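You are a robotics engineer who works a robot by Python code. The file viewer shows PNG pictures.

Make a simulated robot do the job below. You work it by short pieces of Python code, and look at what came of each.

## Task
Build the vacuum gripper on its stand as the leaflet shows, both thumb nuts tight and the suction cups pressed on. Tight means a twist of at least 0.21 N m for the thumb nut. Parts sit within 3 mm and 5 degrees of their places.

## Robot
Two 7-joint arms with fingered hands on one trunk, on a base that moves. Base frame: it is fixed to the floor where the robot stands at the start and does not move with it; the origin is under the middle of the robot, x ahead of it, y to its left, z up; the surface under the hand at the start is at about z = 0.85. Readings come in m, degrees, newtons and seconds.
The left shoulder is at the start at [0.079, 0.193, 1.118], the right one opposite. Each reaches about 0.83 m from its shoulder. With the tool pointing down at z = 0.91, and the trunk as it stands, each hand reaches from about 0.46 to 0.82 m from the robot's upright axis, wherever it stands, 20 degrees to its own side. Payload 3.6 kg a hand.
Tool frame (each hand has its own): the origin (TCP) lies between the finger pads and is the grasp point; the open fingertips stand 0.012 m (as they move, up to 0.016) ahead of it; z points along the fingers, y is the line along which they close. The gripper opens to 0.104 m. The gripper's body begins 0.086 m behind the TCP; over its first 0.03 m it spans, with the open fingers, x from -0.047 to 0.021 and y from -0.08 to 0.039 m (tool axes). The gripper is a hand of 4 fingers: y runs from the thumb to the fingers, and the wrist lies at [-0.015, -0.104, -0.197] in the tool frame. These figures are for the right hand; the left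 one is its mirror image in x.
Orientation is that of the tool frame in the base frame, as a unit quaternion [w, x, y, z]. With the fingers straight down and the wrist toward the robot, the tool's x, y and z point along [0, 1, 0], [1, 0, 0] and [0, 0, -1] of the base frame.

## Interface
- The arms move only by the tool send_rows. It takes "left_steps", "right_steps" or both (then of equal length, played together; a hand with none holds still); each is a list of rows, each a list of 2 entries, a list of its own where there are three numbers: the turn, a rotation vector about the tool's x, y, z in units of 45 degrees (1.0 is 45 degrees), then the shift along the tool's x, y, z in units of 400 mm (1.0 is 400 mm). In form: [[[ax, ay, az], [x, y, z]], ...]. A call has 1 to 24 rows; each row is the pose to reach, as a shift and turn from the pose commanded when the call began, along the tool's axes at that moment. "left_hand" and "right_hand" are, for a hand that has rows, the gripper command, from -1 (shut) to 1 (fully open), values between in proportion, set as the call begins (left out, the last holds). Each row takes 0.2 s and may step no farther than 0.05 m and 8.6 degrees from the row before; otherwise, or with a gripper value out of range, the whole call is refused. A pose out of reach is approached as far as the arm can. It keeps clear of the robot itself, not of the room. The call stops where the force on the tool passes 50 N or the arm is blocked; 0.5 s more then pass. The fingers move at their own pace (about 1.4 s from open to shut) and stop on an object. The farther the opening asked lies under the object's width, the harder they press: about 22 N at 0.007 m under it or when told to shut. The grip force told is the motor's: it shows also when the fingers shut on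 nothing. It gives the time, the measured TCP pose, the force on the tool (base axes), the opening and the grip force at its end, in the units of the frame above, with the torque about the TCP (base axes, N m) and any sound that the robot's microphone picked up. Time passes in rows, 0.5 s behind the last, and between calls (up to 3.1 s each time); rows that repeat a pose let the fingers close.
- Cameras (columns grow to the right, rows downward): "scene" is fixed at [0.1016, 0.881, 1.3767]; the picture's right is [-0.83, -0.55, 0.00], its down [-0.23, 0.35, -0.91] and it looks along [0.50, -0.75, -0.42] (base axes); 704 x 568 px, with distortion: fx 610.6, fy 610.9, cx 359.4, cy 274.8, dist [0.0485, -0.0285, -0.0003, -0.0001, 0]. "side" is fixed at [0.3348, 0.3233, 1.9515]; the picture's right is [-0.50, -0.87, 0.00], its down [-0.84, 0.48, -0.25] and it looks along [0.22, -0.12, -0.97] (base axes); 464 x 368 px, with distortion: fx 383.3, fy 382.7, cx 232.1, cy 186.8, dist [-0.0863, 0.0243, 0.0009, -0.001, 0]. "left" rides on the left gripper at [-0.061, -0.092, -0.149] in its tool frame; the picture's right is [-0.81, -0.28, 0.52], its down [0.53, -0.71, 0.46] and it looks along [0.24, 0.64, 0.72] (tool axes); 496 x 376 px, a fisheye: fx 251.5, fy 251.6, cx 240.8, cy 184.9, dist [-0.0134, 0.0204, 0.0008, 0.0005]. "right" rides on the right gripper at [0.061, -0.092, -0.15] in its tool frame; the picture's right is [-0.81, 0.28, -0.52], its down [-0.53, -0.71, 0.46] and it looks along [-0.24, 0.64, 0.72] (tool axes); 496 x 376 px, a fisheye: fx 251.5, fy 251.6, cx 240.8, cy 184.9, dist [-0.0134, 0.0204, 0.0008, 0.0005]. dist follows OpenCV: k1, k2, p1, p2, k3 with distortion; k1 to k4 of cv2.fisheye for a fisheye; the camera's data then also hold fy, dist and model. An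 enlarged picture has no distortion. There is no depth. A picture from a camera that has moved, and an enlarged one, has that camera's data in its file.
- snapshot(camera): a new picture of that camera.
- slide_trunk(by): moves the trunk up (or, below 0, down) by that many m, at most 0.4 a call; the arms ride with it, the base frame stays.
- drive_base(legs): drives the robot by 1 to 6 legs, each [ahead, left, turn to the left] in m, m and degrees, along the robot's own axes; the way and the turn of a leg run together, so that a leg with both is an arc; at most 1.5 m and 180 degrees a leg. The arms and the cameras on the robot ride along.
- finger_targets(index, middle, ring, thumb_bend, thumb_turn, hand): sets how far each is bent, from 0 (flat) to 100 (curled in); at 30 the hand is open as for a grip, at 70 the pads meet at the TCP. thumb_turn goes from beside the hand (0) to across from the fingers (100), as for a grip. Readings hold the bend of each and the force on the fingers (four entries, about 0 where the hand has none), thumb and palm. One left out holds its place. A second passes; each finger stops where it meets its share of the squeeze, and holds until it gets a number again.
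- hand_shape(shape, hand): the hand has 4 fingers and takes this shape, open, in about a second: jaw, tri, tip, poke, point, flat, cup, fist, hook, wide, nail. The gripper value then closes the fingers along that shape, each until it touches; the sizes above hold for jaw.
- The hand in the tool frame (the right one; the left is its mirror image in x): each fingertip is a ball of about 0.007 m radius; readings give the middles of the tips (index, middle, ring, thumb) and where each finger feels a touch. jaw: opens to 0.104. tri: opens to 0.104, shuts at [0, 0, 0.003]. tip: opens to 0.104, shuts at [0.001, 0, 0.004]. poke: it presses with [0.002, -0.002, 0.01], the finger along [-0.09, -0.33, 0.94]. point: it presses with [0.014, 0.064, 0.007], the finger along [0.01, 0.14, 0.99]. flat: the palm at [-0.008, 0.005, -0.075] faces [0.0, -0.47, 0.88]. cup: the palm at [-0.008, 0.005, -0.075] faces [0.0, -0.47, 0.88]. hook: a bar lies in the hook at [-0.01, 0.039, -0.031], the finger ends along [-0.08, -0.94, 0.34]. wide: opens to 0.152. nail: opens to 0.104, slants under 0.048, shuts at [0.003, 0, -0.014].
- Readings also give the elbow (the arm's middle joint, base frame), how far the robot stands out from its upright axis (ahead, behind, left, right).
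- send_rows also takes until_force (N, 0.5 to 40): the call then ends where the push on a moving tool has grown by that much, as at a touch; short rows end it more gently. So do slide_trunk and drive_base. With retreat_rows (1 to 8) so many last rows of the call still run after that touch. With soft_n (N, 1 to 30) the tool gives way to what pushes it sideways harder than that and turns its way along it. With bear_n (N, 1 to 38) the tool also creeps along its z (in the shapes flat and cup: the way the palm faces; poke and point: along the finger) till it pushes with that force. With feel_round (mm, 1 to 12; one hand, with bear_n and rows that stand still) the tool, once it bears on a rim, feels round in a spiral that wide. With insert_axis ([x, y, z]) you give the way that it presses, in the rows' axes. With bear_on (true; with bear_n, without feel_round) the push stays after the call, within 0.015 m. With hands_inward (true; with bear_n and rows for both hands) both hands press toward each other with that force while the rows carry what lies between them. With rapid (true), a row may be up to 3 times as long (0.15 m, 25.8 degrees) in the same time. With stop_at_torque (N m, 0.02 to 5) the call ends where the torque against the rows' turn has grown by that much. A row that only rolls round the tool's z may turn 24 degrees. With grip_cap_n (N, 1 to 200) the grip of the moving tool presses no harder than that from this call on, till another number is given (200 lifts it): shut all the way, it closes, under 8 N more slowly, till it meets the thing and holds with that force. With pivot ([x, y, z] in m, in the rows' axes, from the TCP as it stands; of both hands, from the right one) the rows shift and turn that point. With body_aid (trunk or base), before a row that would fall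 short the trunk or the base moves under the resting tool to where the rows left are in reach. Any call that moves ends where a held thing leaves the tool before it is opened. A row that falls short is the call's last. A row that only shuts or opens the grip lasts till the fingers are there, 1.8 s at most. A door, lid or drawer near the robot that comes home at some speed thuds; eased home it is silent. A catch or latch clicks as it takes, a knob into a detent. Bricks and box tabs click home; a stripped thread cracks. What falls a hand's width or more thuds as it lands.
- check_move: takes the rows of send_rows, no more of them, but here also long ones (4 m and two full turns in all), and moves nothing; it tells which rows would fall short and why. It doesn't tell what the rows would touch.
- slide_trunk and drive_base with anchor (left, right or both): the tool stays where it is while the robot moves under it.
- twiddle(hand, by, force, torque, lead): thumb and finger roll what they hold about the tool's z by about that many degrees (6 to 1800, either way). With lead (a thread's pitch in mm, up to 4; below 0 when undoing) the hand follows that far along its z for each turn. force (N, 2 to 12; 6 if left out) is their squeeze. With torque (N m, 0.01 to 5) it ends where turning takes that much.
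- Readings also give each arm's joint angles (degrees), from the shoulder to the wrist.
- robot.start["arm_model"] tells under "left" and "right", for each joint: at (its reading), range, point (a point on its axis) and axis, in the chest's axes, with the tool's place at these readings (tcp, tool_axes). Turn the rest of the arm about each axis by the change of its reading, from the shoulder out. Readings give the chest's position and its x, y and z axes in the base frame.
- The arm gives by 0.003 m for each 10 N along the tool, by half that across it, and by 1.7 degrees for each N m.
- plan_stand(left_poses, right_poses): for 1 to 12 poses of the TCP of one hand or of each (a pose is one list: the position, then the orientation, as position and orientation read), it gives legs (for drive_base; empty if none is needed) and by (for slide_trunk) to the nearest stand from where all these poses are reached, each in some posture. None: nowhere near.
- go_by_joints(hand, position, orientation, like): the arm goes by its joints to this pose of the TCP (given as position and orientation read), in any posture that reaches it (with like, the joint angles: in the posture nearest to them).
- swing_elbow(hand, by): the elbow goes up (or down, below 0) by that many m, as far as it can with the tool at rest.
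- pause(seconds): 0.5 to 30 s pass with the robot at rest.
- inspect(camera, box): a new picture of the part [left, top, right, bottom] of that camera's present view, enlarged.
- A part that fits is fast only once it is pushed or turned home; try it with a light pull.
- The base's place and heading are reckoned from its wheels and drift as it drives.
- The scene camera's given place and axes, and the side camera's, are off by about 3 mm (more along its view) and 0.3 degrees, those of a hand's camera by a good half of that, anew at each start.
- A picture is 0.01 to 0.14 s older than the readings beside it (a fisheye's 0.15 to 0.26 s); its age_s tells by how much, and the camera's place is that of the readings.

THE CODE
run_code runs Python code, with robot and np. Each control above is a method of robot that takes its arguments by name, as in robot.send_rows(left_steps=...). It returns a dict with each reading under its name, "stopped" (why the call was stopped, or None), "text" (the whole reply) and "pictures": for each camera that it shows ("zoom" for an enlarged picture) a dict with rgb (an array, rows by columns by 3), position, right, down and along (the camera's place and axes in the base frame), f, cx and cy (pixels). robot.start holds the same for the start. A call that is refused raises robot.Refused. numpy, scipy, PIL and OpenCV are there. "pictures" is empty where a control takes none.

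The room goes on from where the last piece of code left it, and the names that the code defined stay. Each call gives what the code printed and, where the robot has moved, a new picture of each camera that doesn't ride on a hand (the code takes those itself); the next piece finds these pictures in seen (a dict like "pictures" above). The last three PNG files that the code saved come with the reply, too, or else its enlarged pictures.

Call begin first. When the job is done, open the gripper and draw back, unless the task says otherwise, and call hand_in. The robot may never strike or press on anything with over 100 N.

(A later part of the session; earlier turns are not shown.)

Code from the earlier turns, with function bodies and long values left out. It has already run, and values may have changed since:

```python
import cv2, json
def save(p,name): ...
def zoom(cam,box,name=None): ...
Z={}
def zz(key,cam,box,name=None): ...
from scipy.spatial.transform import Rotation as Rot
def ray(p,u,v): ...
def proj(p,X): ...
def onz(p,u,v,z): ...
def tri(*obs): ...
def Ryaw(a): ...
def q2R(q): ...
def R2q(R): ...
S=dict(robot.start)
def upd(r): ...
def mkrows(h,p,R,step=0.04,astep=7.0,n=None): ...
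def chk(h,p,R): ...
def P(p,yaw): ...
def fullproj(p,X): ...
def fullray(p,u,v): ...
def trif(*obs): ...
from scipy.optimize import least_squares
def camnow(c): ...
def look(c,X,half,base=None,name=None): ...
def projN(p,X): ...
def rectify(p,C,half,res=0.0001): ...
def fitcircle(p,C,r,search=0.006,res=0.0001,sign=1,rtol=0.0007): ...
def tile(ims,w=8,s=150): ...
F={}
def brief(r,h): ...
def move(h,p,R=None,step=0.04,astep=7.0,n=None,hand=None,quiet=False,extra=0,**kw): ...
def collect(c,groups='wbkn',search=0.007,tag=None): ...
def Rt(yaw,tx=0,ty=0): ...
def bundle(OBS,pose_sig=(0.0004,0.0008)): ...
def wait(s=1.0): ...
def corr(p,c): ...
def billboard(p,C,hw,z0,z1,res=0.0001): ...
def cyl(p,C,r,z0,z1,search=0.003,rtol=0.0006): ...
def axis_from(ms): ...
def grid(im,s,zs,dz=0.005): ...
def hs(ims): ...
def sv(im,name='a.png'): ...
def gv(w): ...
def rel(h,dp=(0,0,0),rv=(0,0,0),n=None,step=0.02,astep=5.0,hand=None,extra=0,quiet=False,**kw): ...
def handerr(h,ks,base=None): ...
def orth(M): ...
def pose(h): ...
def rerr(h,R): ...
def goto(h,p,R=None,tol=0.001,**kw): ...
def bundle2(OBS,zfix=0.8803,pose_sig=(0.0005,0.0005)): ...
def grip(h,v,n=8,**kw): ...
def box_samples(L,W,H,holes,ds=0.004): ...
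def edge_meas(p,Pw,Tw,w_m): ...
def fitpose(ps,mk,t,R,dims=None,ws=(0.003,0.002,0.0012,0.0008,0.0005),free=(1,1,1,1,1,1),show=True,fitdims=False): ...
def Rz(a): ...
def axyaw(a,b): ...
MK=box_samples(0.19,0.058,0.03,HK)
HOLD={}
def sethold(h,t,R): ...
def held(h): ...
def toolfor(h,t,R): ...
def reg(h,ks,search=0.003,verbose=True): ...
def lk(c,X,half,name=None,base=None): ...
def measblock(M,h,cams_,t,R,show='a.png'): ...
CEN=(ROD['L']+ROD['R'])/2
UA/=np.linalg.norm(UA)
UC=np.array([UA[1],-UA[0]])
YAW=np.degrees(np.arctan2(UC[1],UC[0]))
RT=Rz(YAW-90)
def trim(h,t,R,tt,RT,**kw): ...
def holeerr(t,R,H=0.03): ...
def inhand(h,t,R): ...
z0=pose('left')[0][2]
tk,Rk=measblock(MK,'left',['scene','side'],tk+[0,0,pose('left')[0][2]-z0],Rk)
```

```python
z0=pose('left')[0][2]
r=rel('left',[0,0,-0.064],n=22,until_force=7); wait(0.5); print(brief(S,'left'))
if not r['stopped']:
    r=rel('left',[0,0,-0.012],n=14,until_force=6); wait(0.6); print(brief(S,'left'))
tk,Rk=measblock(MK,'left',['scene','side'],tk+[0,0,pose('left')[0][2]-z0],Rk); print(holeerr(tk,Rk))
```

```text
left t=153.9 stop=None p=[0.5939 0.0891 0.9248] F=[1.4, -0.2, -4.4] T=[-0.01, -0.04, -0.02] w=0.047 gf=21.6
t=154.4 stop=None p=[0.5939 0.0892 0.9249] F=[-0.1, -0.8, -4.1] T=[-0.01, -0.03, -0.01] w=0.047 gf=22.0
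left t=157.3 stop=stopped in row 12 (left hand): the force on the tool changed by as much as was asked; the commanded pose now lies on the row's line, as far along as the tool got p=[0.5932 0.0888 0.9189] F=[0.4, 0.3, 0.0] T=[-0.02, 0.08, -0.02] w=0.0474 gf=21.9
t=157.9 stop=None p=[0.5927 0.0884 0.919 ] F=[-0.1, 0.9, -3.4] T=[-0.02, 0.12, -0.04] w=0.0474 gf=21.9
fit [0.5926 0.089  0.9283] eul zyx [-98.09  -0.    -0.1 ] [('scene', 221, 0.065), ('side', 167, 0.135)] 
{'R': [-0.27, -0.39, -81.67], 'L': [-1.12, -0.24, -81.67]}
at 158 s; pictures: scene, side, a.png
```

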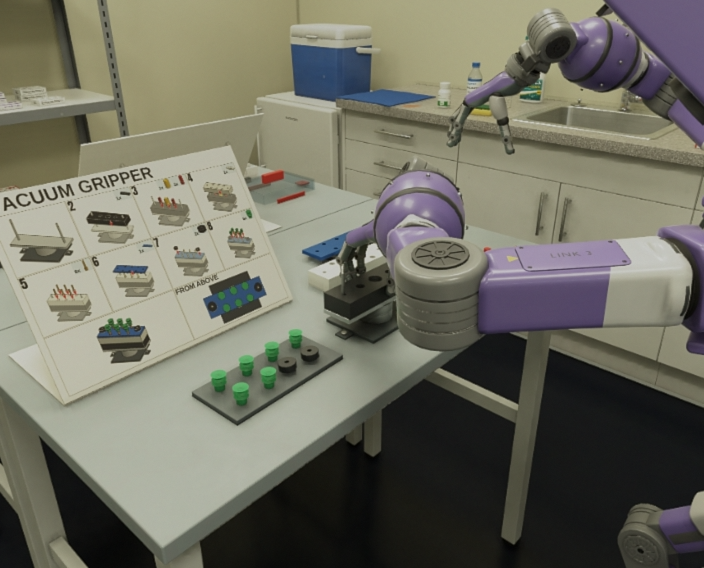

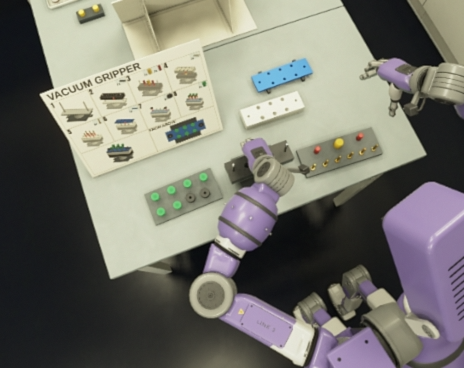

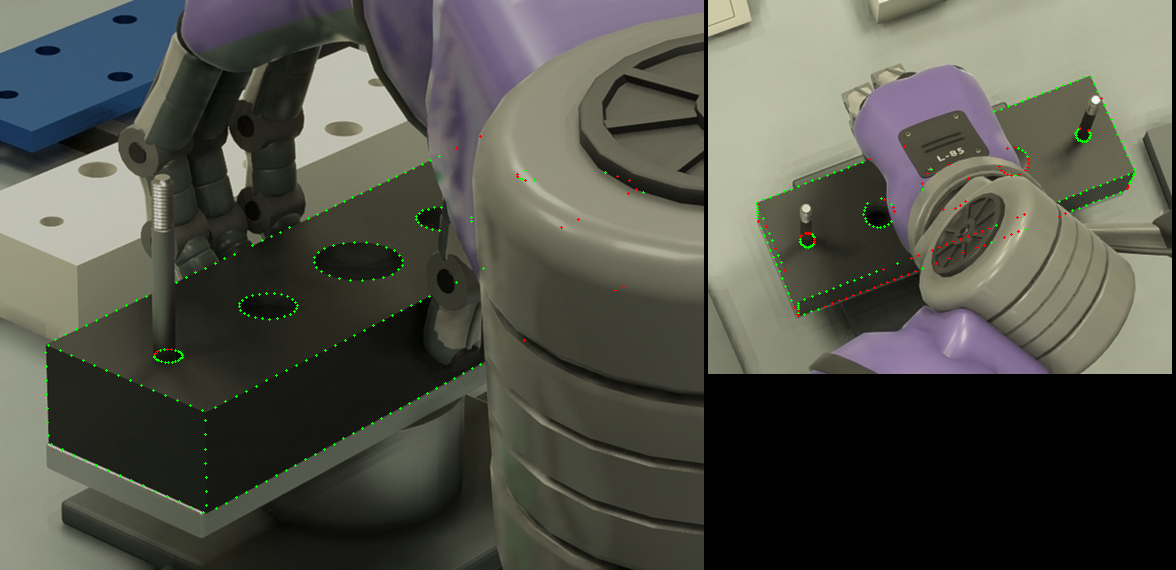

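```python
rel('left',[0.0006,0.0003,-0.0003],n=2)
grip('left',gv(0.085),n=5)
rel('left',[0,0,0.11],step=0.02)
move('left',[0.42,0.36,1.20],0)
wait(1)
tk,Rk=measblock(MK,'left',['scene','side'],tk,Rk); print(holeerr(tk,Rk))
```

```text
left t=158.5 stop=None p=[0.5935 0.0889 0.919 ] F=[-1.1, -0.7, -2.3] T=[0.01, 0.04, 0.02] w=0.0474 gf=21.7
left t=160.7 stop=None p=[0.5936 0.0889 0.919 ] F=[0.1, 1.0, 0.3] T=[-0.01, -0.01, 0.03] w=0.0867 gf=0.1 ff [0.1, 0.1, 0.0, 0.0, 0.1, 0.0]
left t=162.4 stop=None p=[0.595  0.088  1.0294] F=[0.7, -0.3, -0.2] T=[-0.04, -0.04, 0.0] w=0.0867 gf=0.1
left t=164.9 stop=None p=[0.4173 0.358  1.2007] F=[0.0, 0.3, 0.1] T=[-0.06, 0.05, 0.01] w=0.0867 gf=0.1 err 4.0mm 0.06deg
fit [0.5932 0.0896 0.9283] eul zyx [-97.97  -0.01  -0.08] [('scene', 311, 0.055), ('side', 283, 0.112)] 
{'R': [0.53, 0.16, -81.64], 'L': [-0.65, 0.35, -81.67]}
at 166 s; pictures: scene, side, a.png
```

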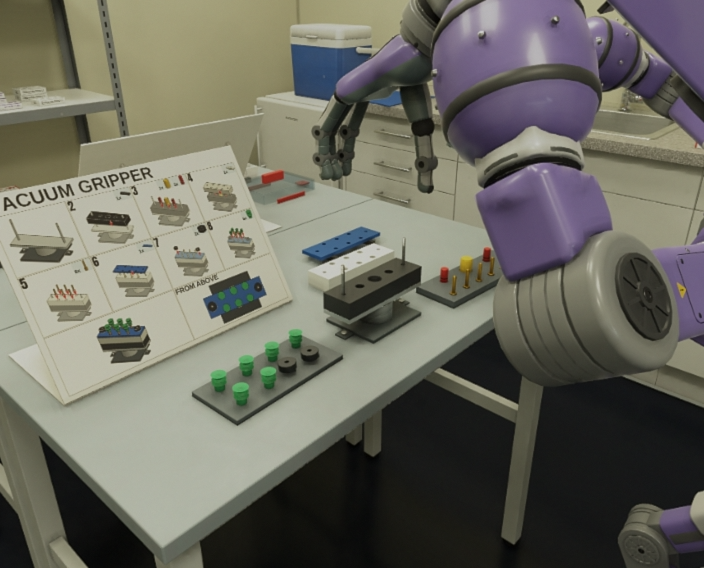

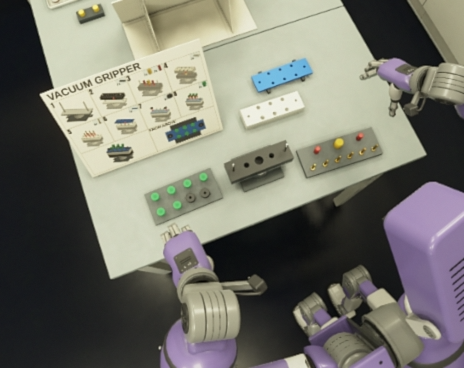

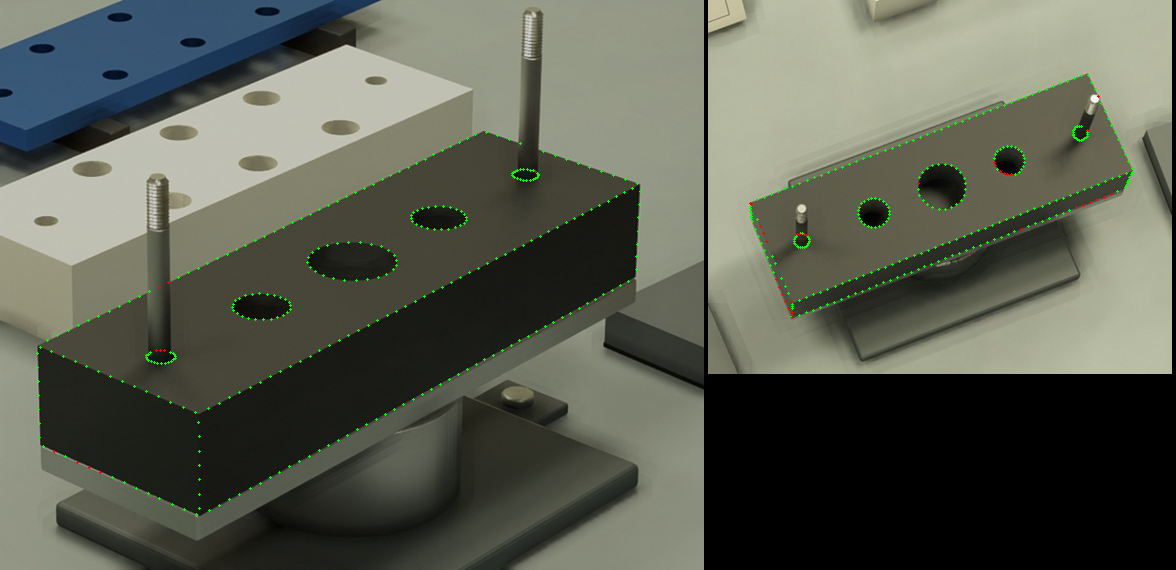

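```python
tK,RK=tk.copy(),Rk.copy()
move('left',[0.36,0.34,1.22],0,quiet=True)
for sh in('tri','tip','nail'):
    upd(robot.hand_shape(shape=sh,hand='right')); print(sh,S['right_grip_width'],S['right_fingertips'])
    for w in(0.04,0.024,0.014,0.006):
        r=upd(robot.send_rows(right_steps=[[[0,0,0],[0,0,0]]]*4,right_hand=gv(w))); print('  ',w,r['right_grip_width'],r['right_fingertips'],r['right_bend'])
    Z['hs'+sh]=lk('scene',[pose('right')[0]+[0,0,0.03]],0.07)
upd(robot.hand_shape(shape='tri',hand='right'))
sv(hs([cv2.resize(Z['hs'+s]['rgb'],(470,380)) for s in('tri','tip','nail')]),'b.png')
P0={'r0':[0.5473,-0.0865,0.8977],'y':[0.5335,-0.1555,0.8971],'r1':[0.519,-0.223,0.8974],'s0':[0.5091,-0.0491,0.9067],'s1':[0.5008,-0.088,0.9066],'s2':[0.4925,-0.1265,0.9069],'s3':[0.4847,-0.1654,0.9068],'s4':[0.4764,-0.2047,0.9064],'s5':[0.4677,-0.2428,0.907]}
P0={k:np.array(v)+[0.0,-0.0005,-0.0062] for k,v in P0.items()}
ims=[]
for k in('r0','y','s0'):
    for c in('scene','right'):
        p=lk(c,[P0[k],[*P0[k][:2],0.855]],0.02)
        if p is not None: ims.append(grid(*billboard(p,P0[k],0.015 if k=='y' else 0.01,0.85,0.91)[:3]))
sv(hs(ims))
```

```text
tri 0.1021 [[0.0076, 0.0582, 0.0031], [-0.0092, 0.0589, 0.0039], [-0.0245, -0.007, -0.0514], [-0.0002, -0.0593, 0.0027]]
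   0.04 0.0397 [[0.0097, 0.027, 0.0034], [-0.0091, 0.0271, 0.0044], [-0.0249, -0.0075, -0.0549], [-0.0002, -0.0282, 0.003]] [54.0, 55.0, 95.0, 54.0, 100.0]
   0.024 0.0258 [[0.009, 0.0194, 0.004], [-0.0094, 0.0195, 0.0039], [-0.0251, -0.0071, -0.0555], [0.0011, -0.0204, 0.0021]] [61.0, 61.0, 95.0, 60.0, 100.0]
   0.014 0.0141 [[0.0081, 0.014, 0.0045], [-0.0089, 0.0143, 0.0041], [-0.0256, -0.0074, -0.0557], [0.0, -0.0149, 0.0022]] [64.0, 65.0, 95.0, 65.0, 100.0]
   0.006 0.0071 [[0.0094, 0.0101, 0.0032], [-0.0086, 0.0094, 0.003], [-0.0256, -0.0074, -0.0557], [0.0001, -0.0098, 0.0023]] [69.0, 68.0, 95.0, 68.0, 100.0]
tip 0.0999 [[0.0013, 0.0537, 0.0046], [-0.0088, -0.0052, -0.045], [-0.0256, -0.0074, -0.0557], [0.0013, -0.0591, 0.002]]
   0.04 0.0414 [[0.0001, 0.0265, 0.0038], [-0.0092, -0.0044, -0.0468], [-0.0256, -0.0074, -0.0557], [0.0, -0.0278, 0.0032]] [54.0, 93.0, 95.0, 54.0, 100.0]
   0.024 0.0236 [[-0.0002, 0.0179, 0.004], [-0.0092, -0.0044, -0.0468], [-0.0256, -0.0074, -0.0557], [0.0001, -0.0194, 0.003]] [61.0, 93.0, 95.0, 61.0, 100.0]
   0.014 0.0108 [[0.0001, 0.0142, 0.0046], [-0.0092, -0.0044, -0.0468], [-0.0256, -0.0074, -0.0557], [0.0002, -0.0151, 0.0026]] [63.0, 93.0, 95.0, 65.0, 100.0]
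   0.006 0.0072 [[0.0015, 0.0098, 0.0035], [-0.0092, -0.0044, -0.0468], [-0.0256, -0.0074, -0.0557], [-0.0008, -0.0102, 0.0025]] [68.0, 93.0, 95.0, 68.0, 100.0]
nail 0.0964 [[-0.0002, 0.056, 0.003], [-0.0092, -0.0044, -0.0468], [-0.0256, -0.0074, -0.0557], [0.0006, -0.0585, 0.002]]
   0.04 0.0412 [[0.0025, 0.0269, -0.0143], [-0.0092, -0.0044, -0.0468], [-0.0252, -0.0074, -0.0561], [0.0012, -0.028, -0.0149]] [65.0, 93.0, 95.0, 43.0, 100.0]
   0.024 0.0242 [[0.0021, 0.0197, -0.0138], [-0.0092, -0.0044, -0.0468], [-0.0252, -0.0074, -0.0561], [0.0026, -0.02, -0.015]] [71.0, 93.0, 95.0, 50.0, 100.0]
   0.014 0.0136 [[0.0027, 0.0136, -0.0141], [-0.0092, -0.0044, -0.0468], [-0.0252, -0.0074, -0.0561], [0.0023, -0.0148, -0.0155]] [73.0, 93.0, 95.0, 50.0, 100.0]
   0.006 0.0052 [[0.0029, 0.009, -0.013], [-0.0092, -0.0044, -0.0468], [-0.0255, -0.0074, -0.0557], [0.0016, -0.0113, -0.0158]] [74.0, 93.0, 95.0, 50.0, 100.0]
at 194 s; pictures: scene, side, b.png, a.png
```

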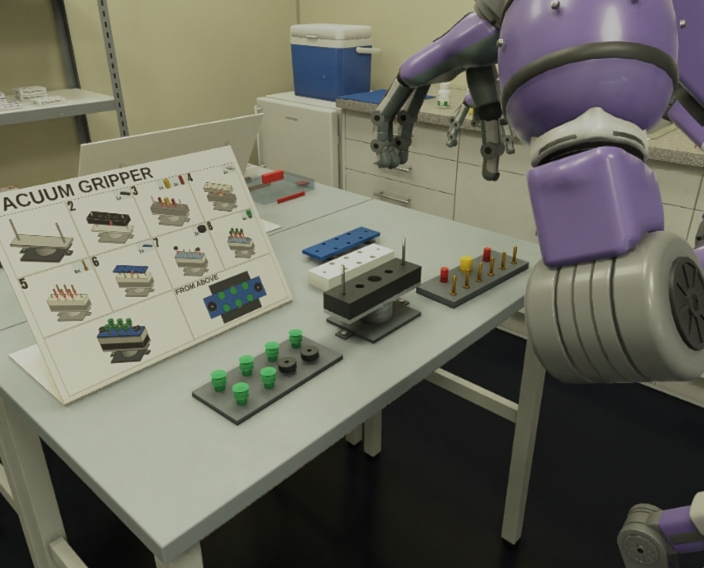

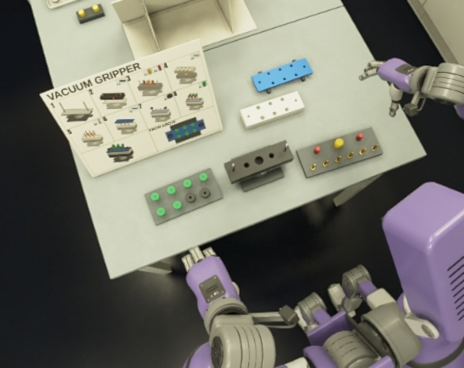

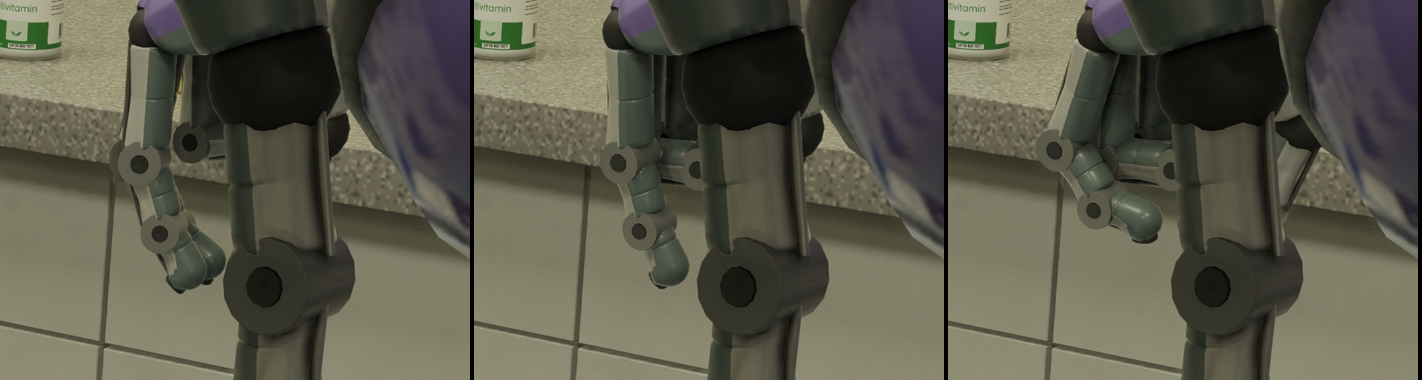

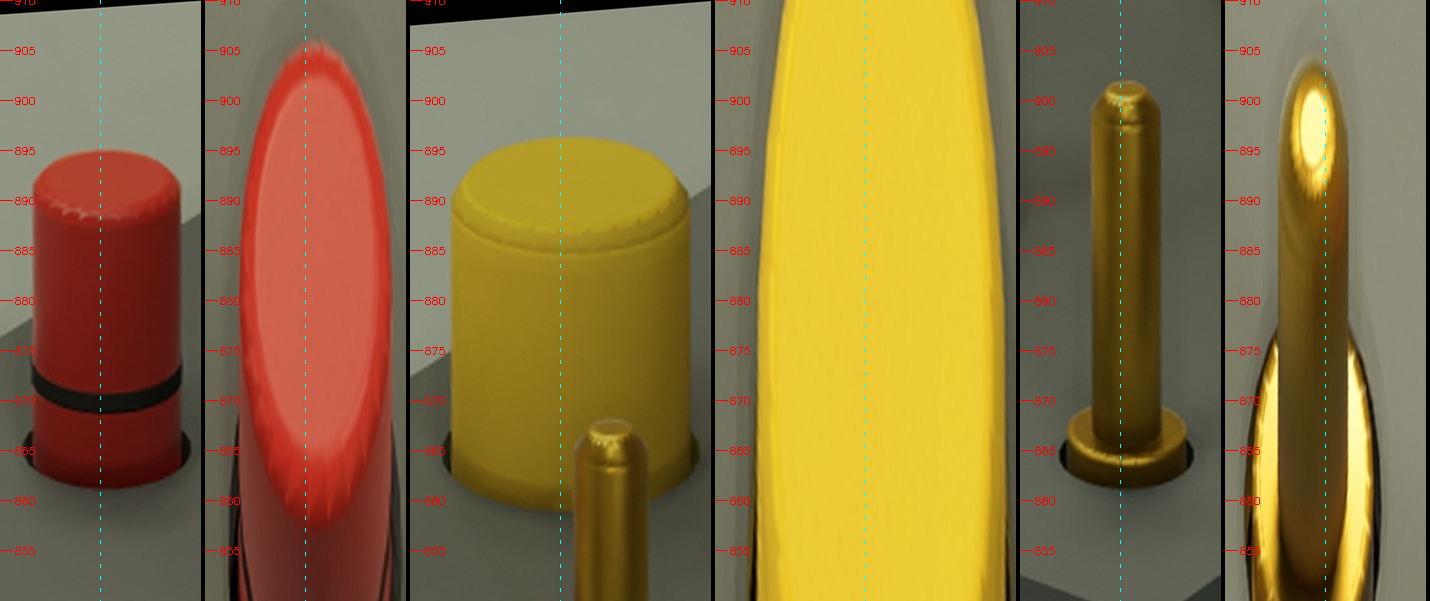

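```python
def rev_samples(model,cam_o):
    """cam_o: camera position in the part frame (origin: top centre, z up)"""
    a0=np.arctan2(cam_o[1],cam_o[0]); D=np.hypot(cam_o[0],cam_o[1]); P_=[];T_=[]
    for it in model:
        if it[0]=='cyl':
            _,r,z0,z1=it
            if D<=r*1.5: continue
            da=np.arccos(r/D)
            for s in(1,-1):
                for z in np.arange(z0,z1,-0.001): P_.append([r*np.cos(a0+s*da),r*np.sin(a0+s*da),z]);T_.append([0,0,1])
        else:
            kind,r,z=it[:3]; n=max(16,int(2*np.pi*r/0.001)); lim=it[3] if len(it)>3 else 85
            for a in np.linspace(-np.pi,np.pi,n,endpoint=False):
                if kind=='front' and abs(a)>np.radians(lim): continue
                if kind=='back' and abs(a)<np.pi-np.radians(lim): continue
                P_.append([r*np.cos(a0+a),r*np.sin(a0+a),z]);T_.append([-np.sin(a0+a),np.cos(a0+a),0])
    return np.array(P_),np.array(T_)
def fitrev(ps,model,t,R=np.eye(3),ws=(0.002,0.0012,0.0008,0.0005),free=(1,1,1,1,1),show='a.png',verbose=True,prior=(0.003,0.003,0.003,0.1,0.1),ret=False):
    t=np.array(t,float); R=R.copy(); fr=np.array(free,float); tot=np.zeros(5); pr=np.array(prior)
    for w in ws:
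      for rep in range(2):
        ms=[]
        for p in ps:
            P_,T_=rev_samples(model,R.T@(p['position']-t)); q,n,ok,sc=edge_meas(p,P_@R.T+t,T_@R.T,w); ms.append((p,P_[ok],q[ok],n[ok],sc[ok]))
        def res(a):
            a=a*fr; Rn=Rot.from_rotvec([a[3],a[4],0]).as_matrix()@R; out=[]
            for p,P_,q,n,sc in ms:
                u,v=projN(p,P_@Rn.T+t+a[:3]); out.append(((u-q[:,0])*n[:,0]+(v-q[:,1])*n[:,1])/sc*1000)
            return np.concatenate(out+[0.2*(tot+a)/pr])
        s=least_squares(res,np.zeros(5),loss='cauchy',f_scale=w*1000/4,x_scale=[.001,.001,.001,.03,.03])
        a=s.x*fr; e=res(s.x); tot=tot+a; t=t+a[:3]; R=Rot.from_rotvec([a[3],a[4],0]).as_matrix()@R
    i0=0; ims=[]; info=[]
    for p,P_,q,n,sc in ms:
        ee=e[i0:i0+len(P_)]; i0+=len(P_); info.append((p['cam'],int((abs(ee)<0.2).sum()),len(ee),round(float(np.median(abs(ee))),2) if len(ee) else None))
        im=p['rgb'].copy(); u,v=projN(p,P_@R.T+t)
        for a,b,c in zip(u,v,ee): cv2.circle(im,(int(round(a)),int(round(b))),1,(0,255,255) if abs(c)<0.2 else (255,0,255),-1)
        ims.append(cv2.resize(im,None,fx=400/im.shape[0],fy=400/im.shape[0],interpolation=cv2.INTER_AREA))
    global LASTIM; LASTIM=hs(ims)
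    if show: sv(LASTIM,show)
    if verbose: print('rev',t,'axis tilt xy deg',np.round(np.degrees(R[:2,2]),2),info)
    return t,R
MR0=[('cyl',0.0075,-0.002,-0.027),('back',0.0062,0,60),('front',0.0076,-0.0193),('front',0.0076,-0.0212)]
MY0=[('cyl',0.012,-0.003,-0.027),('back',0.0102,0,60),('front',0.0102,0,60)]
MS0=[('cyl',0.0035,-0.004,-0.032),('full',0.002,0),('front',0.006,-0.034)]
PT={}; ims=[]
for k in P0:
    M={'r':MR0,'y':MY0,'s':MS0}[k[0]]
    ps=[lk(c,[P0[k],[*P0[k][:2],0.86]],0.018) for c in('scene','side')]
    PT[k]=fitrev(ps,M,P0[k]+[0,0,0.0005],show=False,free=(1,1,1,0,0))[0]; ims.append(LASTIM)
sv(np.vstack([np.hstack(ims[0:2]),np.hstack([ims[3],ims[7]])]))
```

```text
rev [ 0.5474 -0.0889  0.8908] axis tilt xy deg [0. 0.] [('scene', 71, 75, 0.1), ('side', 66, 99, 0.12)]
rev [ 0.5325 -0.1564  0.892 ] axis tilt xy deg [0. 0.] [('scene', 84, 86, 0.06), ('side', 65, 82, 0.15)]
rev [ 0.5189 -0.2272  0.8902] axis tilt xy deg [0. 0.] [('scene', 46, 76, 0.09), ('side', 82, 107, 0.1)]
rev [ 0.5086 -0.05    0.9007] axis tilt xy deg [0. 0.] [('scene', 70, 90, 0.14), ('side', 39, 84, 0.2)]
rev [ 0.5002 -0.0889  0.9012] axis tilt xy deg [0. 0.] [('scene', 58, 90, 0.14), ('side', 64, 82, 0.14)]
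rev [ 0.4921 -0.1285  0.9006] axis tilt xy deg [0. 0.] [('scene', 70, 90, 0.13), ('side', 67, 85, 0.15)]
rev [ 0.4838 -0.1675  0.9007] axis tilt xy deg [0. 0.] [('scene', 78, 90, 0.13), ('side', 67, 82, 0.1)]
rev [ 0.4755 -0.2065  0.9009] axis tilt xy deg [0. 0.] [('scene', 81, 90, 0.1), ('side', 67, 82, 0.1)]
rev [ 0.4666 -0.2433  0.9018] axis tilt xy deg [0. 0.] [('scene', 77, 90, 0.13), ('side', 55, 79, 0.1)]
at 201 s; pictures: a.png
```

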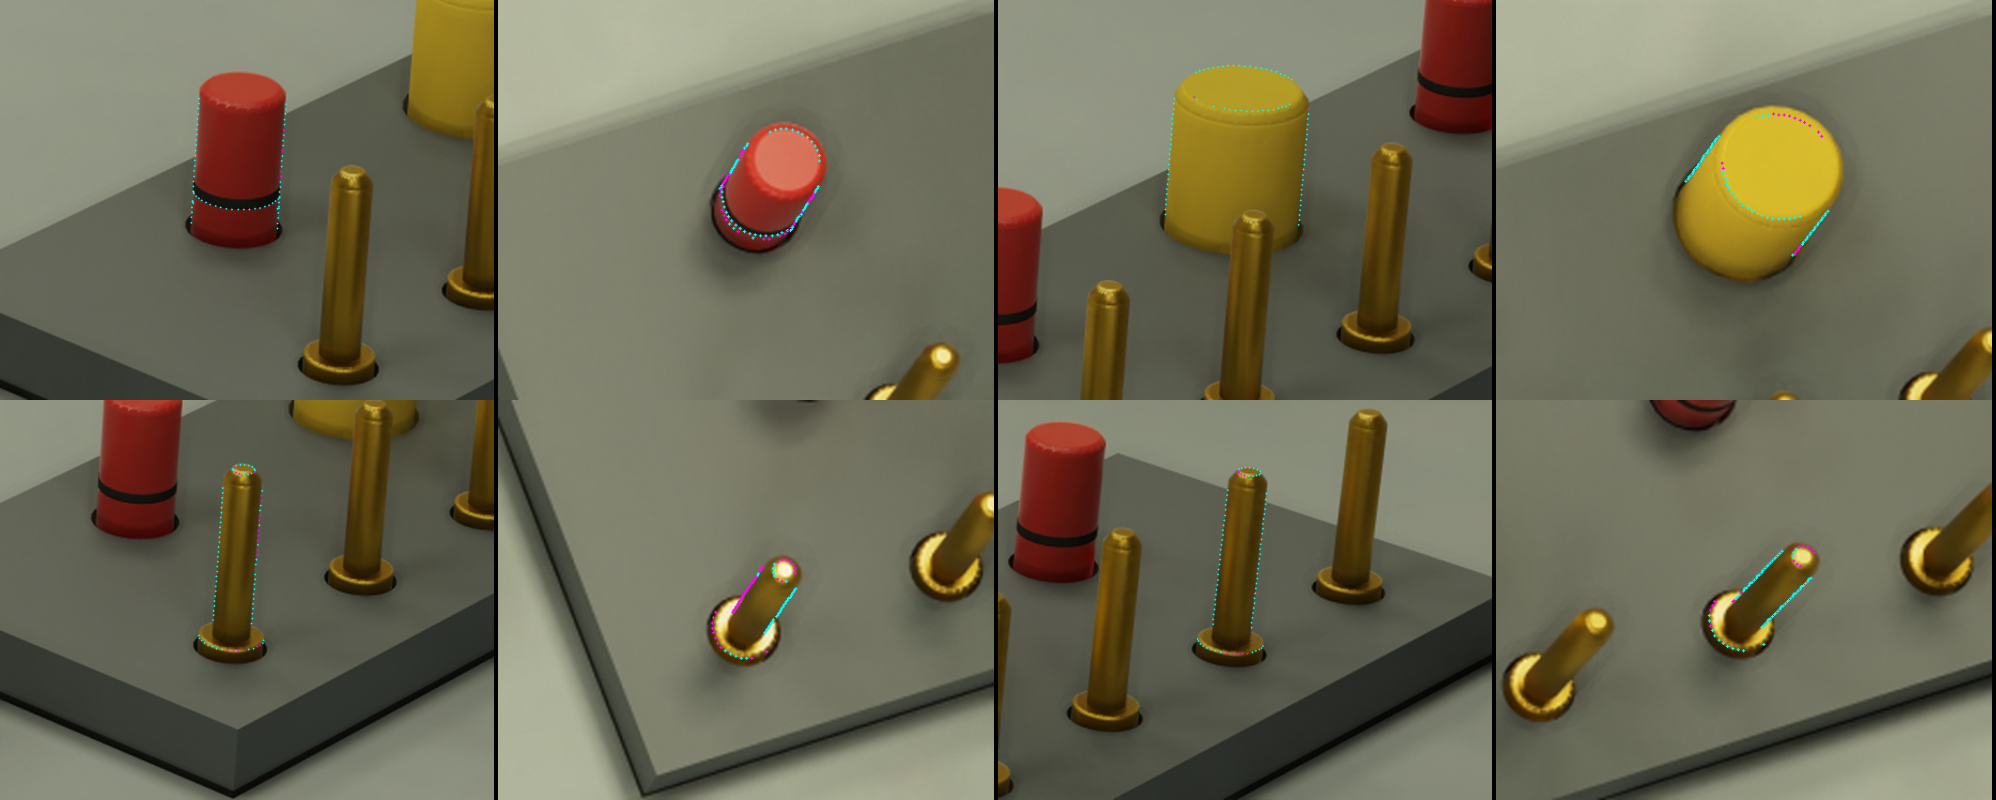

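```python
ut=np.array([-0.0083,-0.0391,0])
for i in range(6): PT['s%d'%i]=np.array([0.5086,-0.0500,0.901])+ut*i
PT['y']=np.array([0.5325,-0.1564,0.892]); PT['r0']=PT['y']-ut*1.75; PT['r1']=PT['y']+ut*1.75
for k,s in(('kA',-1),('kB',1)):
    F[k]=[tK+RK@[s*0.038,0,0],0.0079,1]
F['kC']=[tK.copy(),0.0124,1]
for k in('k0','k1','k2','k3','k4'): F.pop(k)
print(F['kA'],F['kB'],F['kC'])
move('right',PT['y']+[0,0,0.08],YAW,hand=gv(0.038))
goto('right',PT['y']+[0,0,0.02],YAW)
reg('right',[k for k in F if k[0] in 'wk'])
p=lk('right',[PT['y'],[*PT['y'][:2],0.86]],0.04); ps=lk('scene',[PT['y']+[0,0,0.01]],0.06)
sv(hs([p['rgb'],ps['rgb'],camnow('right')['rgb']]),'b.png')
ps=[lk(c,[PT['y'],[*PT['y'][:2],0.86]],0.02) for c in('scene','right')]
t,R=fitrev(ps,MY0,PT['y'],free=(1,1,1,0,0))
```

```text
[array([0.5985, 0.1272, 0.9283]), 0.0079, 1] [array([0.5879, 0.052 , 0.9284]), 0.0079, 1] [array([0.5932, 0.0896, 0.9283]), 0.0124, 1]
right t=204.8 stop=None p=[ 0.5341 -0.156   0.9721] F=[-0.2, 0.4, -0.2] T=[-0.03, 0.01, 0.02] w=0.0397 gf=1.1 err 1.2mm 0.32deg
right t=208.0 stop=None p=[ 0.5319 -0.1569  0.9121] F=[0.4, -0.1, 0.0] T=[0.0, -0.04, 0.03] w=0.0368 gf=0.1 perr [-0.6  0.  -0.2] rerr [-0.21  0.07 -0.15]
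reg right [ 0.27 -0.22  0.27] 10 res [0.39, 0.4, 0.1, 0.18, 0.13, 0.15, 0.19, 0.05, 0.05, 0.09]
rev [ 0.533  -0.1573  0.8915] axis tilt xy deg [0. 0.] [('scene', 87, 88, 0.07), ('right', 47, 71, 0.08)]
at 208 s; pictures: scene, side, b.png, a.png
```

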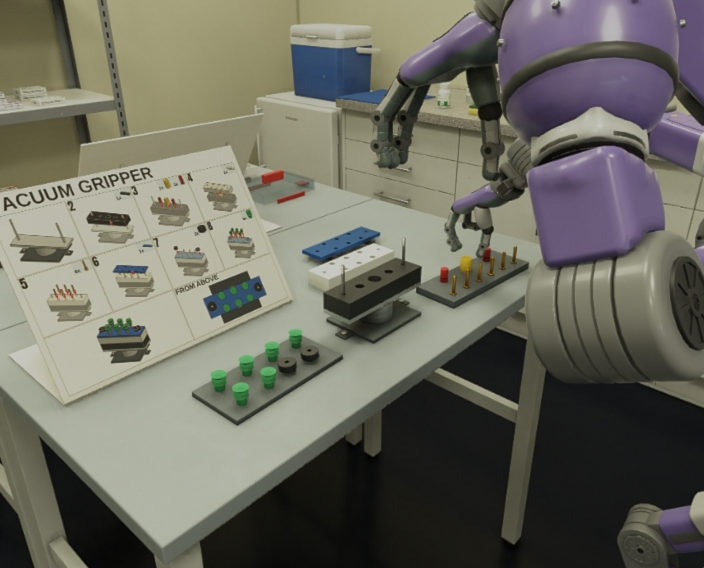

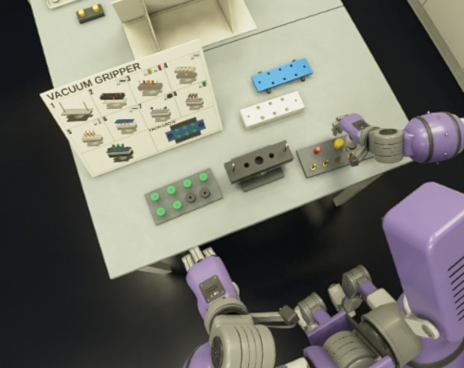

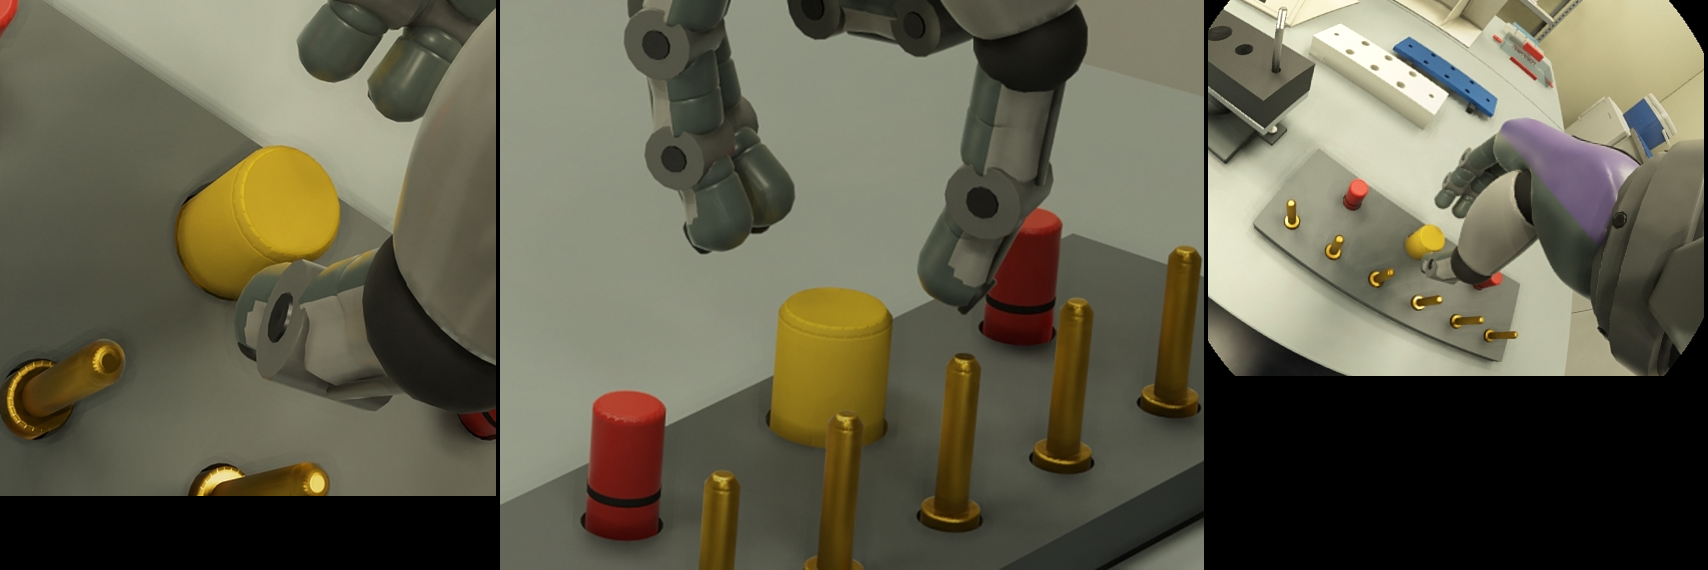

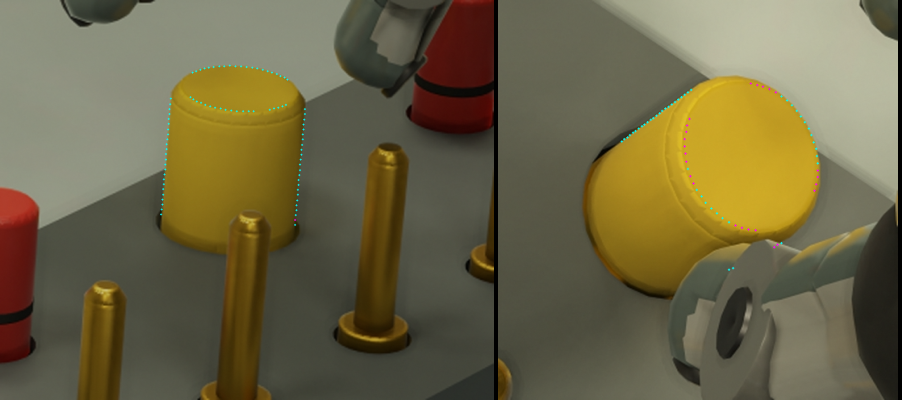

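```python
PT['y']=np.array([0.5328,-0.1570,0.8917])
uc3=np.array([*UC,0]); ua3=np.array([*UA,0])
g=PT['y']-uc3*0.001+[0,0,-0.0035]
p,_=pose('right'); rel('right',g-p,n=6,until_force=5); wait(0.6); print(pose('right')[0]-g)
grip('right',-1,n=6,grip_cap_n=12); print(S['right_fingertips'])
rel('right',[0,0,0.018],n=9,until_force=8); rel('right',[0,0,0.025],n=4); wait(0.8)
t=PT['y']+[0,0,0.043]
ps=[lk(c,[t,t-[0,0,0.04]],0.025) for c in('scene','right','side')]
sv(hs([p['rgb'] for p in ps]),'b.png')
sv(hs([grid(*billboard(p,t,0.016,t[2]-0.055,t[2]+0.01)[:3]) for p in ps[:2]]))
print(brief(S,'right'),S['right_finger forces'])
```

```text
right t=209.6 stop=None p=[ 0.5325 -0.1565  0.8892] F=[-0.6, 0.0, -0.4] T=[-0.02, 0.0, -0.01] w=0.0368 gf=0.0
[0.0005 0.0003 0.001 ]
right t=212.3 stop=None p=[ 0.5325 -0.1564  0.8895] F=[0.2, -0.8, 0.5] T=[0.01, 0.01, 0.02] w=0.0151 gf=11.8 ff [6.1, 5.1, 0.0, 0.1, 10.6, 0.1]
[[0.0092, 0.0113, 0.0042], [-0.0098, 0.0142, 0.0042], [-0.025, -0.0061, -0.0646], [-0.0005, -0.0176, 0.0032]]
right t=214.5 stop=None p=[ 0.5321 -0.1565  0.9058] F=[0.0, -0.3, -0.3] T=[-0.02, 0.02, -0.02] w=0.0151 gf=11.8
right t=215.7 stop=None p=[ 0.5316 -0.1572  0.9322] F=[0.2, -0.2, 0.3] T=[-0.02, 0.0, -0.01] w=0.0151 gf=11.9
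t=216.5 stop=None p=[ 0.5318 -0.157   0.9321] F=[-1.3, 0.4, 0.3] T=[0.04, -0.01, 0.0] w=0.0152 gf=11.7 [6.8, 4.5, 0.1, 0.0, 10.7, 0.0]
at 216 s; pictures: scene, side, b.png, a.png
```

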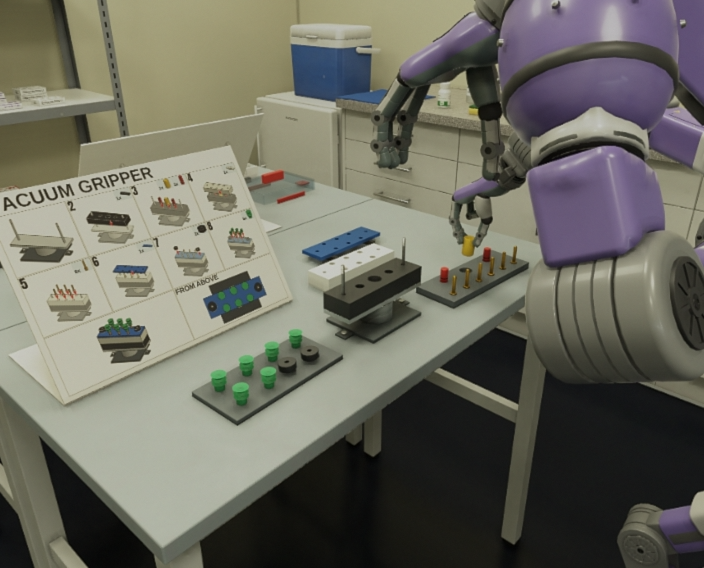

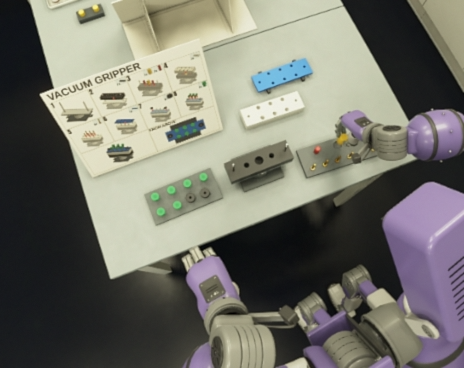

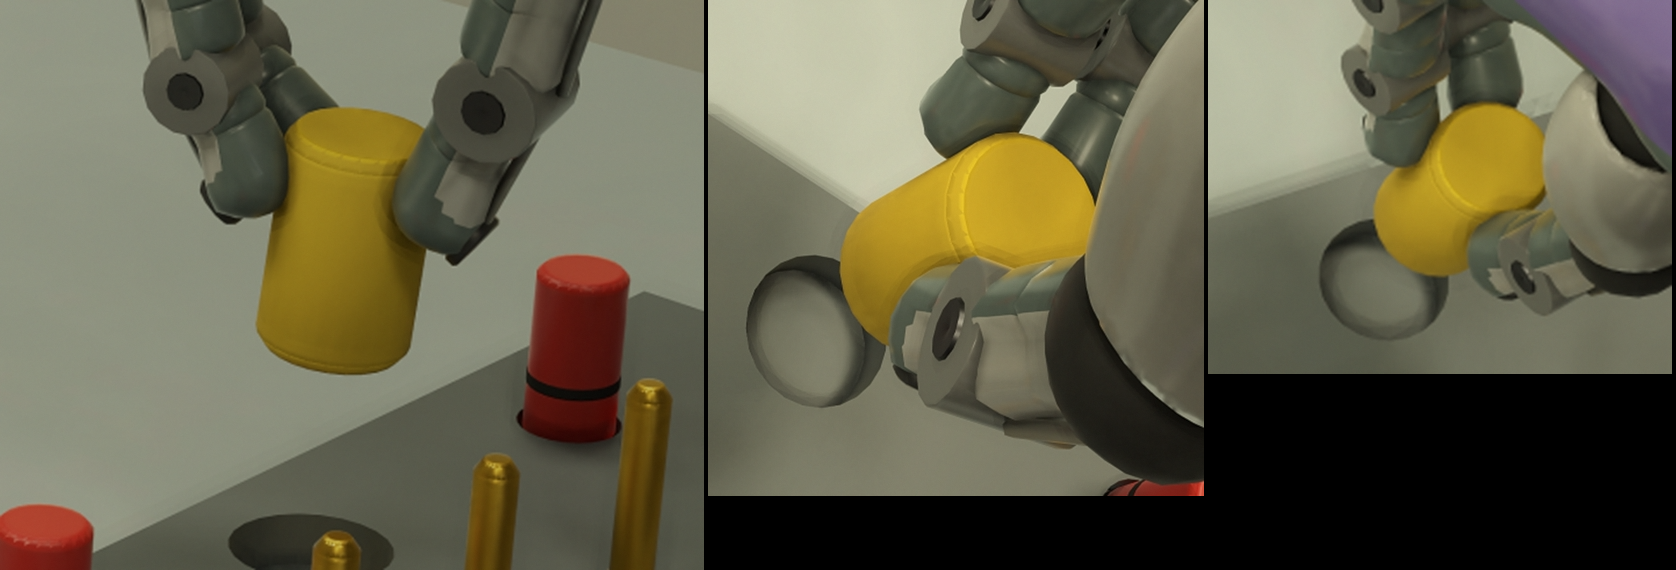

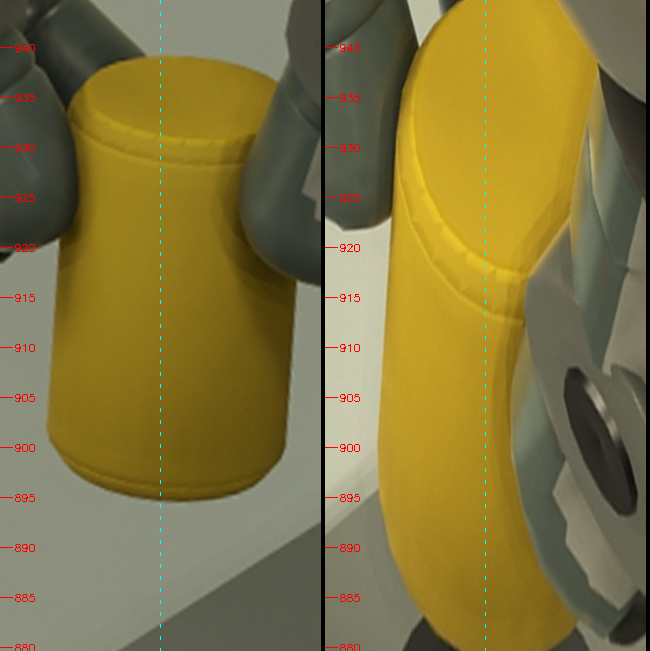

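```python
from matplotlib.path import Path as _P
```

```text
Traceback (most recent call last):
  File "code39", line 2, in <module>
    from matplotlib.path import Path as _P
ModuleNotFoundError: No module named 'matplotlib'
at 216 s; pictures: none, as the robot has not moved
```

```python
class Rev:
    def __init__(s,prof,crease=(),col=None,marks=(),zmin=-1):
        s.prof=np.array(prof,float)/1000; s.crease=crease; s.col=col; s.marks=marks; s.zmin=zmin
        s.L=-s.prof[:,1].min(); s.rm=s.prof[:,0].max()
        m=np.zeros((int(s.L*2e4)+42,int(s.rm*2e4)+22),'u1'); cv2.fillPoly(m,[np.round(np.c_[s.prof[:,0]*2e4,-s.prof[:,1]*2e4+20]).astype('i4')],1)
        m=cv2.erode(np.hstack([m[:,::-1],m]),np.ones((5,5),'u1'))[:,m.shape[1]:]; s.mask=m
    def inside(s,X):
        i=np.round(-X[...,2]*2e4+20).astype(int); j=np.round(np.hypot(X[...,0],X[...,1])*2e4).astype(int)
        ok=(i>=0)&(i<s.mask.shape[0])&(j<s.mask.shape[1]); return ok&(s.mask[np.clip(i,0,s.mask.shape[0]-1),np.clip(j,0,s.mask.shape[1]-1)]>0)
    def samples(s,c):
        pr=s.prof; d=np.diff(pr,axis=0); N=np.c_[-d[:,1],d[:,0]]; N/=np.linalg.norm(N,axis=1,keepdims=True)
        a0=np.arctan2(c[1],c[0]); D=np.hypot(c[0],c[1]); P_=[];T_=[]
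        def circ(r,z,n1,n2,cre):
            a=np.linspace(-np.pi,np.pi,max(16,int(2*np.pi*r/0.0008)),endpoint=False)
            f1=n1[0]*(D*np.cos(a)-r)+n1[1]*(c[2]-z); f2=n2[0]*(D*np.cos(a)-r)+n2[1]*(c[2]-z)
            k=(f1*f2<0)|(cre&(np.maximum(f1,f2)>0)); a=a[k]+a0
            P_.extend(np.c_[r*np.cos(a),r*np.sin(a),a*0+z]); T_.extend(np.c_[-np.sin(a),np.cos(a),a*0])
        for i in range(1,len(pr)-1): circ(pr[i,0],pr[i,1],N[i-1],N[i],i in s.crease)
        for r,z in s.marks: circ(r/1000,z/1000,[1,0],[1,0],True)
        for i in range(len(d)):
            if abs(N[i,0])<0.05: continue
            ca=(pr[i,0]-N[i,1]*(c[2]-pr[i,1])/N[i,0])/D
            if abs(ca)>=1: continue
            n=max(1,int(np.linalg.norm(d[i])/0.0008))
            for sg in(1,-1):
                a=a0+sg*np.arccos(ca)
                for f in (np.arange(n)+0.5)/n:
                    r,z=pr[i]+d[i]*f; P_.append([r*np.cos(a),r*np.sin(a),z]); tt=np.array([d[i,0]*np.cos(a),d[i,0]*np.sin(a),d[i,1]]); T_.append(tt/np.linalg.norm(tt))
        P_=np.array(P_);T_=np.array(T_); v=c-P_; v/=np.linalg.norm(v,axis=1,keepdims=True)
        occ=s.inside(P_[:,None]+v[:,None]*np.arange(0.0004,0.05,0.0004)[None,:,None]).any(1)
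        k=~occ&(P_[:,2]>s.zmin); return P_[k],T_[k]
    def upto(s,depth):
        import copy; q=copy.copy(s); q.zmin=-depth; return q
def colmask(p,col):
    key='_m'+col
    if key not in p:
        h=cv2.cvtColor(cv2.GaussianBlur(p['rgb'],(0,0),0.8),cv2.COLOR_RGB2HSV).astype(int); H,Sa,V=h[...,0],h[...,1],h[...,2]
        m={'yellow':(H>14)&(H<34)&(Sa>150),'brass':(H>10)&(H<34)&(Sa>140),'red':((H<10)|(H>170))&(Sa>130),'green':(H>45)&(H<85)&(Sa>105)}[col]
        p[key]=cv2.dilate(m.astype('u1'),np.ones((7,7),'u1'))
    return p[key]
def fitrev(ps,M,t,R=np.eye(3),ws=(0.003,0.002,0.0012,0.0008,0.0005),free=(1,1,1,1,1),show='a.png',verbose=True,prior=(0.003,0.003,0.003,0.1,0.1),camsig=0.0):
    t=np.array(t,float); R=R.copy(); fr=np.array(free,float); tot=np.zeros(5); pr=np.array(prior); ps=[p for p in ps if p is not None]
    for w in ws:
      for rep in range(2):
        ms=[]
        for p in ps:
            P_,T_=M.samples(R.T@(p['position']-t)); q,n,ok,sc=edge_meas(p,P_@R.T+t,T_@R.T,w)
            if M.col:
                m=colmask(p,M.col); ok&=m[np.clip(q[:,1].round().astype(int),0,m.shape[0]-1),np.clip(q[:,0].round().astype(int),0,m.shape[1]-1)]>0
            ms.append((p,P_[ok],q[ok],n[ok],sc[ok]))
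        def res(a):
            a=a*fr; Rn=Rot.from_rotvec([a[3],a[4],0]).as_matrix()@R; out=[]
            for p,P_,q,n,sc in ms:
                u,v=projN(p,P_@Rn.T+t+a[:3]); out.append(((u-q[:,0])*n[:,0]+(v-q[:,1])*n[:,1])/sc*1000)
            return np.concatenate(out+[0.2*(tot+a)/pr])
        s=least_squares(res,np.zeros(5),loss='cauchy',f_scale=w*1000/4,x_scale=[.001,.001,.001,.03,.03])
        a=s.x*fr; e=res(s.x); tot=tot+a; t=t+a[:3]; R=Rot.from_rotvec([a[3],a[4],0]).as_matrix()@R
    i0=0; ims=[]; info=[]
    for p,P_,q,n,sc in ms:
        ee=e[i0:i0+len(P_)]; i0+=len(P_); info.append((p['cam'],int((abs(ee)<0.2).sum()),len(ee),round(float(np.median(abs(ee))),2) if len(ee) else None))
        im=p['rgb'].copy(); u,v=projN(p,P_@R.T+t)
        for a,b,c in zip(u,v,ee): cv2.circle(im,(int(round(a)),int(round(b))),1,(0,255,255) if abs(c)<0.2 else (255,0,255),-1)
        ims.append(cv2.resize(im,None,fx=380/im.shape[0],fy=380/im.shape[0],interpolation=cv2.INTER_AREA))
    global LASTIM,LASTINFO; LASTIM=hs(ims); LASTINFO=info
    if show: sv(LASTIM,show)
    if verbose: print('rev top',t,'bot',t-R[:,2]*M.L,'tilt',np.round(np.degrees(R[:2,2]),2),info)
    return t,R
MY=Rev([(0,0),(10.3,0),(12,-1.8),(12,-34.2),(10.3,-36),(0,-36)],crease=(1,),col='yellow')
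reg('right',[k for k in F if k[0] in 'wk'])
t=PT['y']+[-0.001,-0.001,0.043]
ps=[lk(c,[t,t-[0,0,0.036]],0.02) for c in('scene','right','side')]
t1,R1=fitrev(ps,MY,t)
for i in range(3): fitrev([ps[i]],MY,t1,R1,show=False,ws=(0.001,0.0005))
fitrev([ps[0],ps[2]],MY,t1,R1,show=False,ws=(0.001,0.0005))
```

```text
reg right [ 0.56  0.57 -0.61] 10 res [0.08, 0.14, 0.11, 0.12, 0.05, 0.05, 0.09, 0.06, 0.02, 0.06]
rev top [ 0.5297 -0.1576  0.9351] bot [ 0.5321 -0.157   0.8992] tilt [-3.85 -1.06] [('scene', 144, 164, 0.07), ('right', 123, 153, 0.09), ('side', 105, 154, 0.1)]
rev top [ 0.5295 -0.1566  0.9356] bot [ 0.5318 -0.1558  0.8997] tilt [-3.65 -1.29] [('scene', 158, 166, 0.07)]
rev top [ 0.5299 -0.1578  0.9346] bot [ 0.5323 -0.1571  0.8987] tilt [-3.81 -1.23] [('right', 126, 154, 0.03)]
rev top [ 0.5315 -0.1619  0.9258] bot [ 0.5338 -0.1611  0.8899] tilt [-3.69 -1.24] [('side', 118, 156, 0.05)]
rev top [ 0.5298 -0.1575  0.9352] bot [ 0.5322 -0.1569  0.8993] tilt [-3.76 -1.03] [('scene', 156, 167, 0.07), ('side', 102, 153, 0.14)]
at 216 s; pictures: a.png
```

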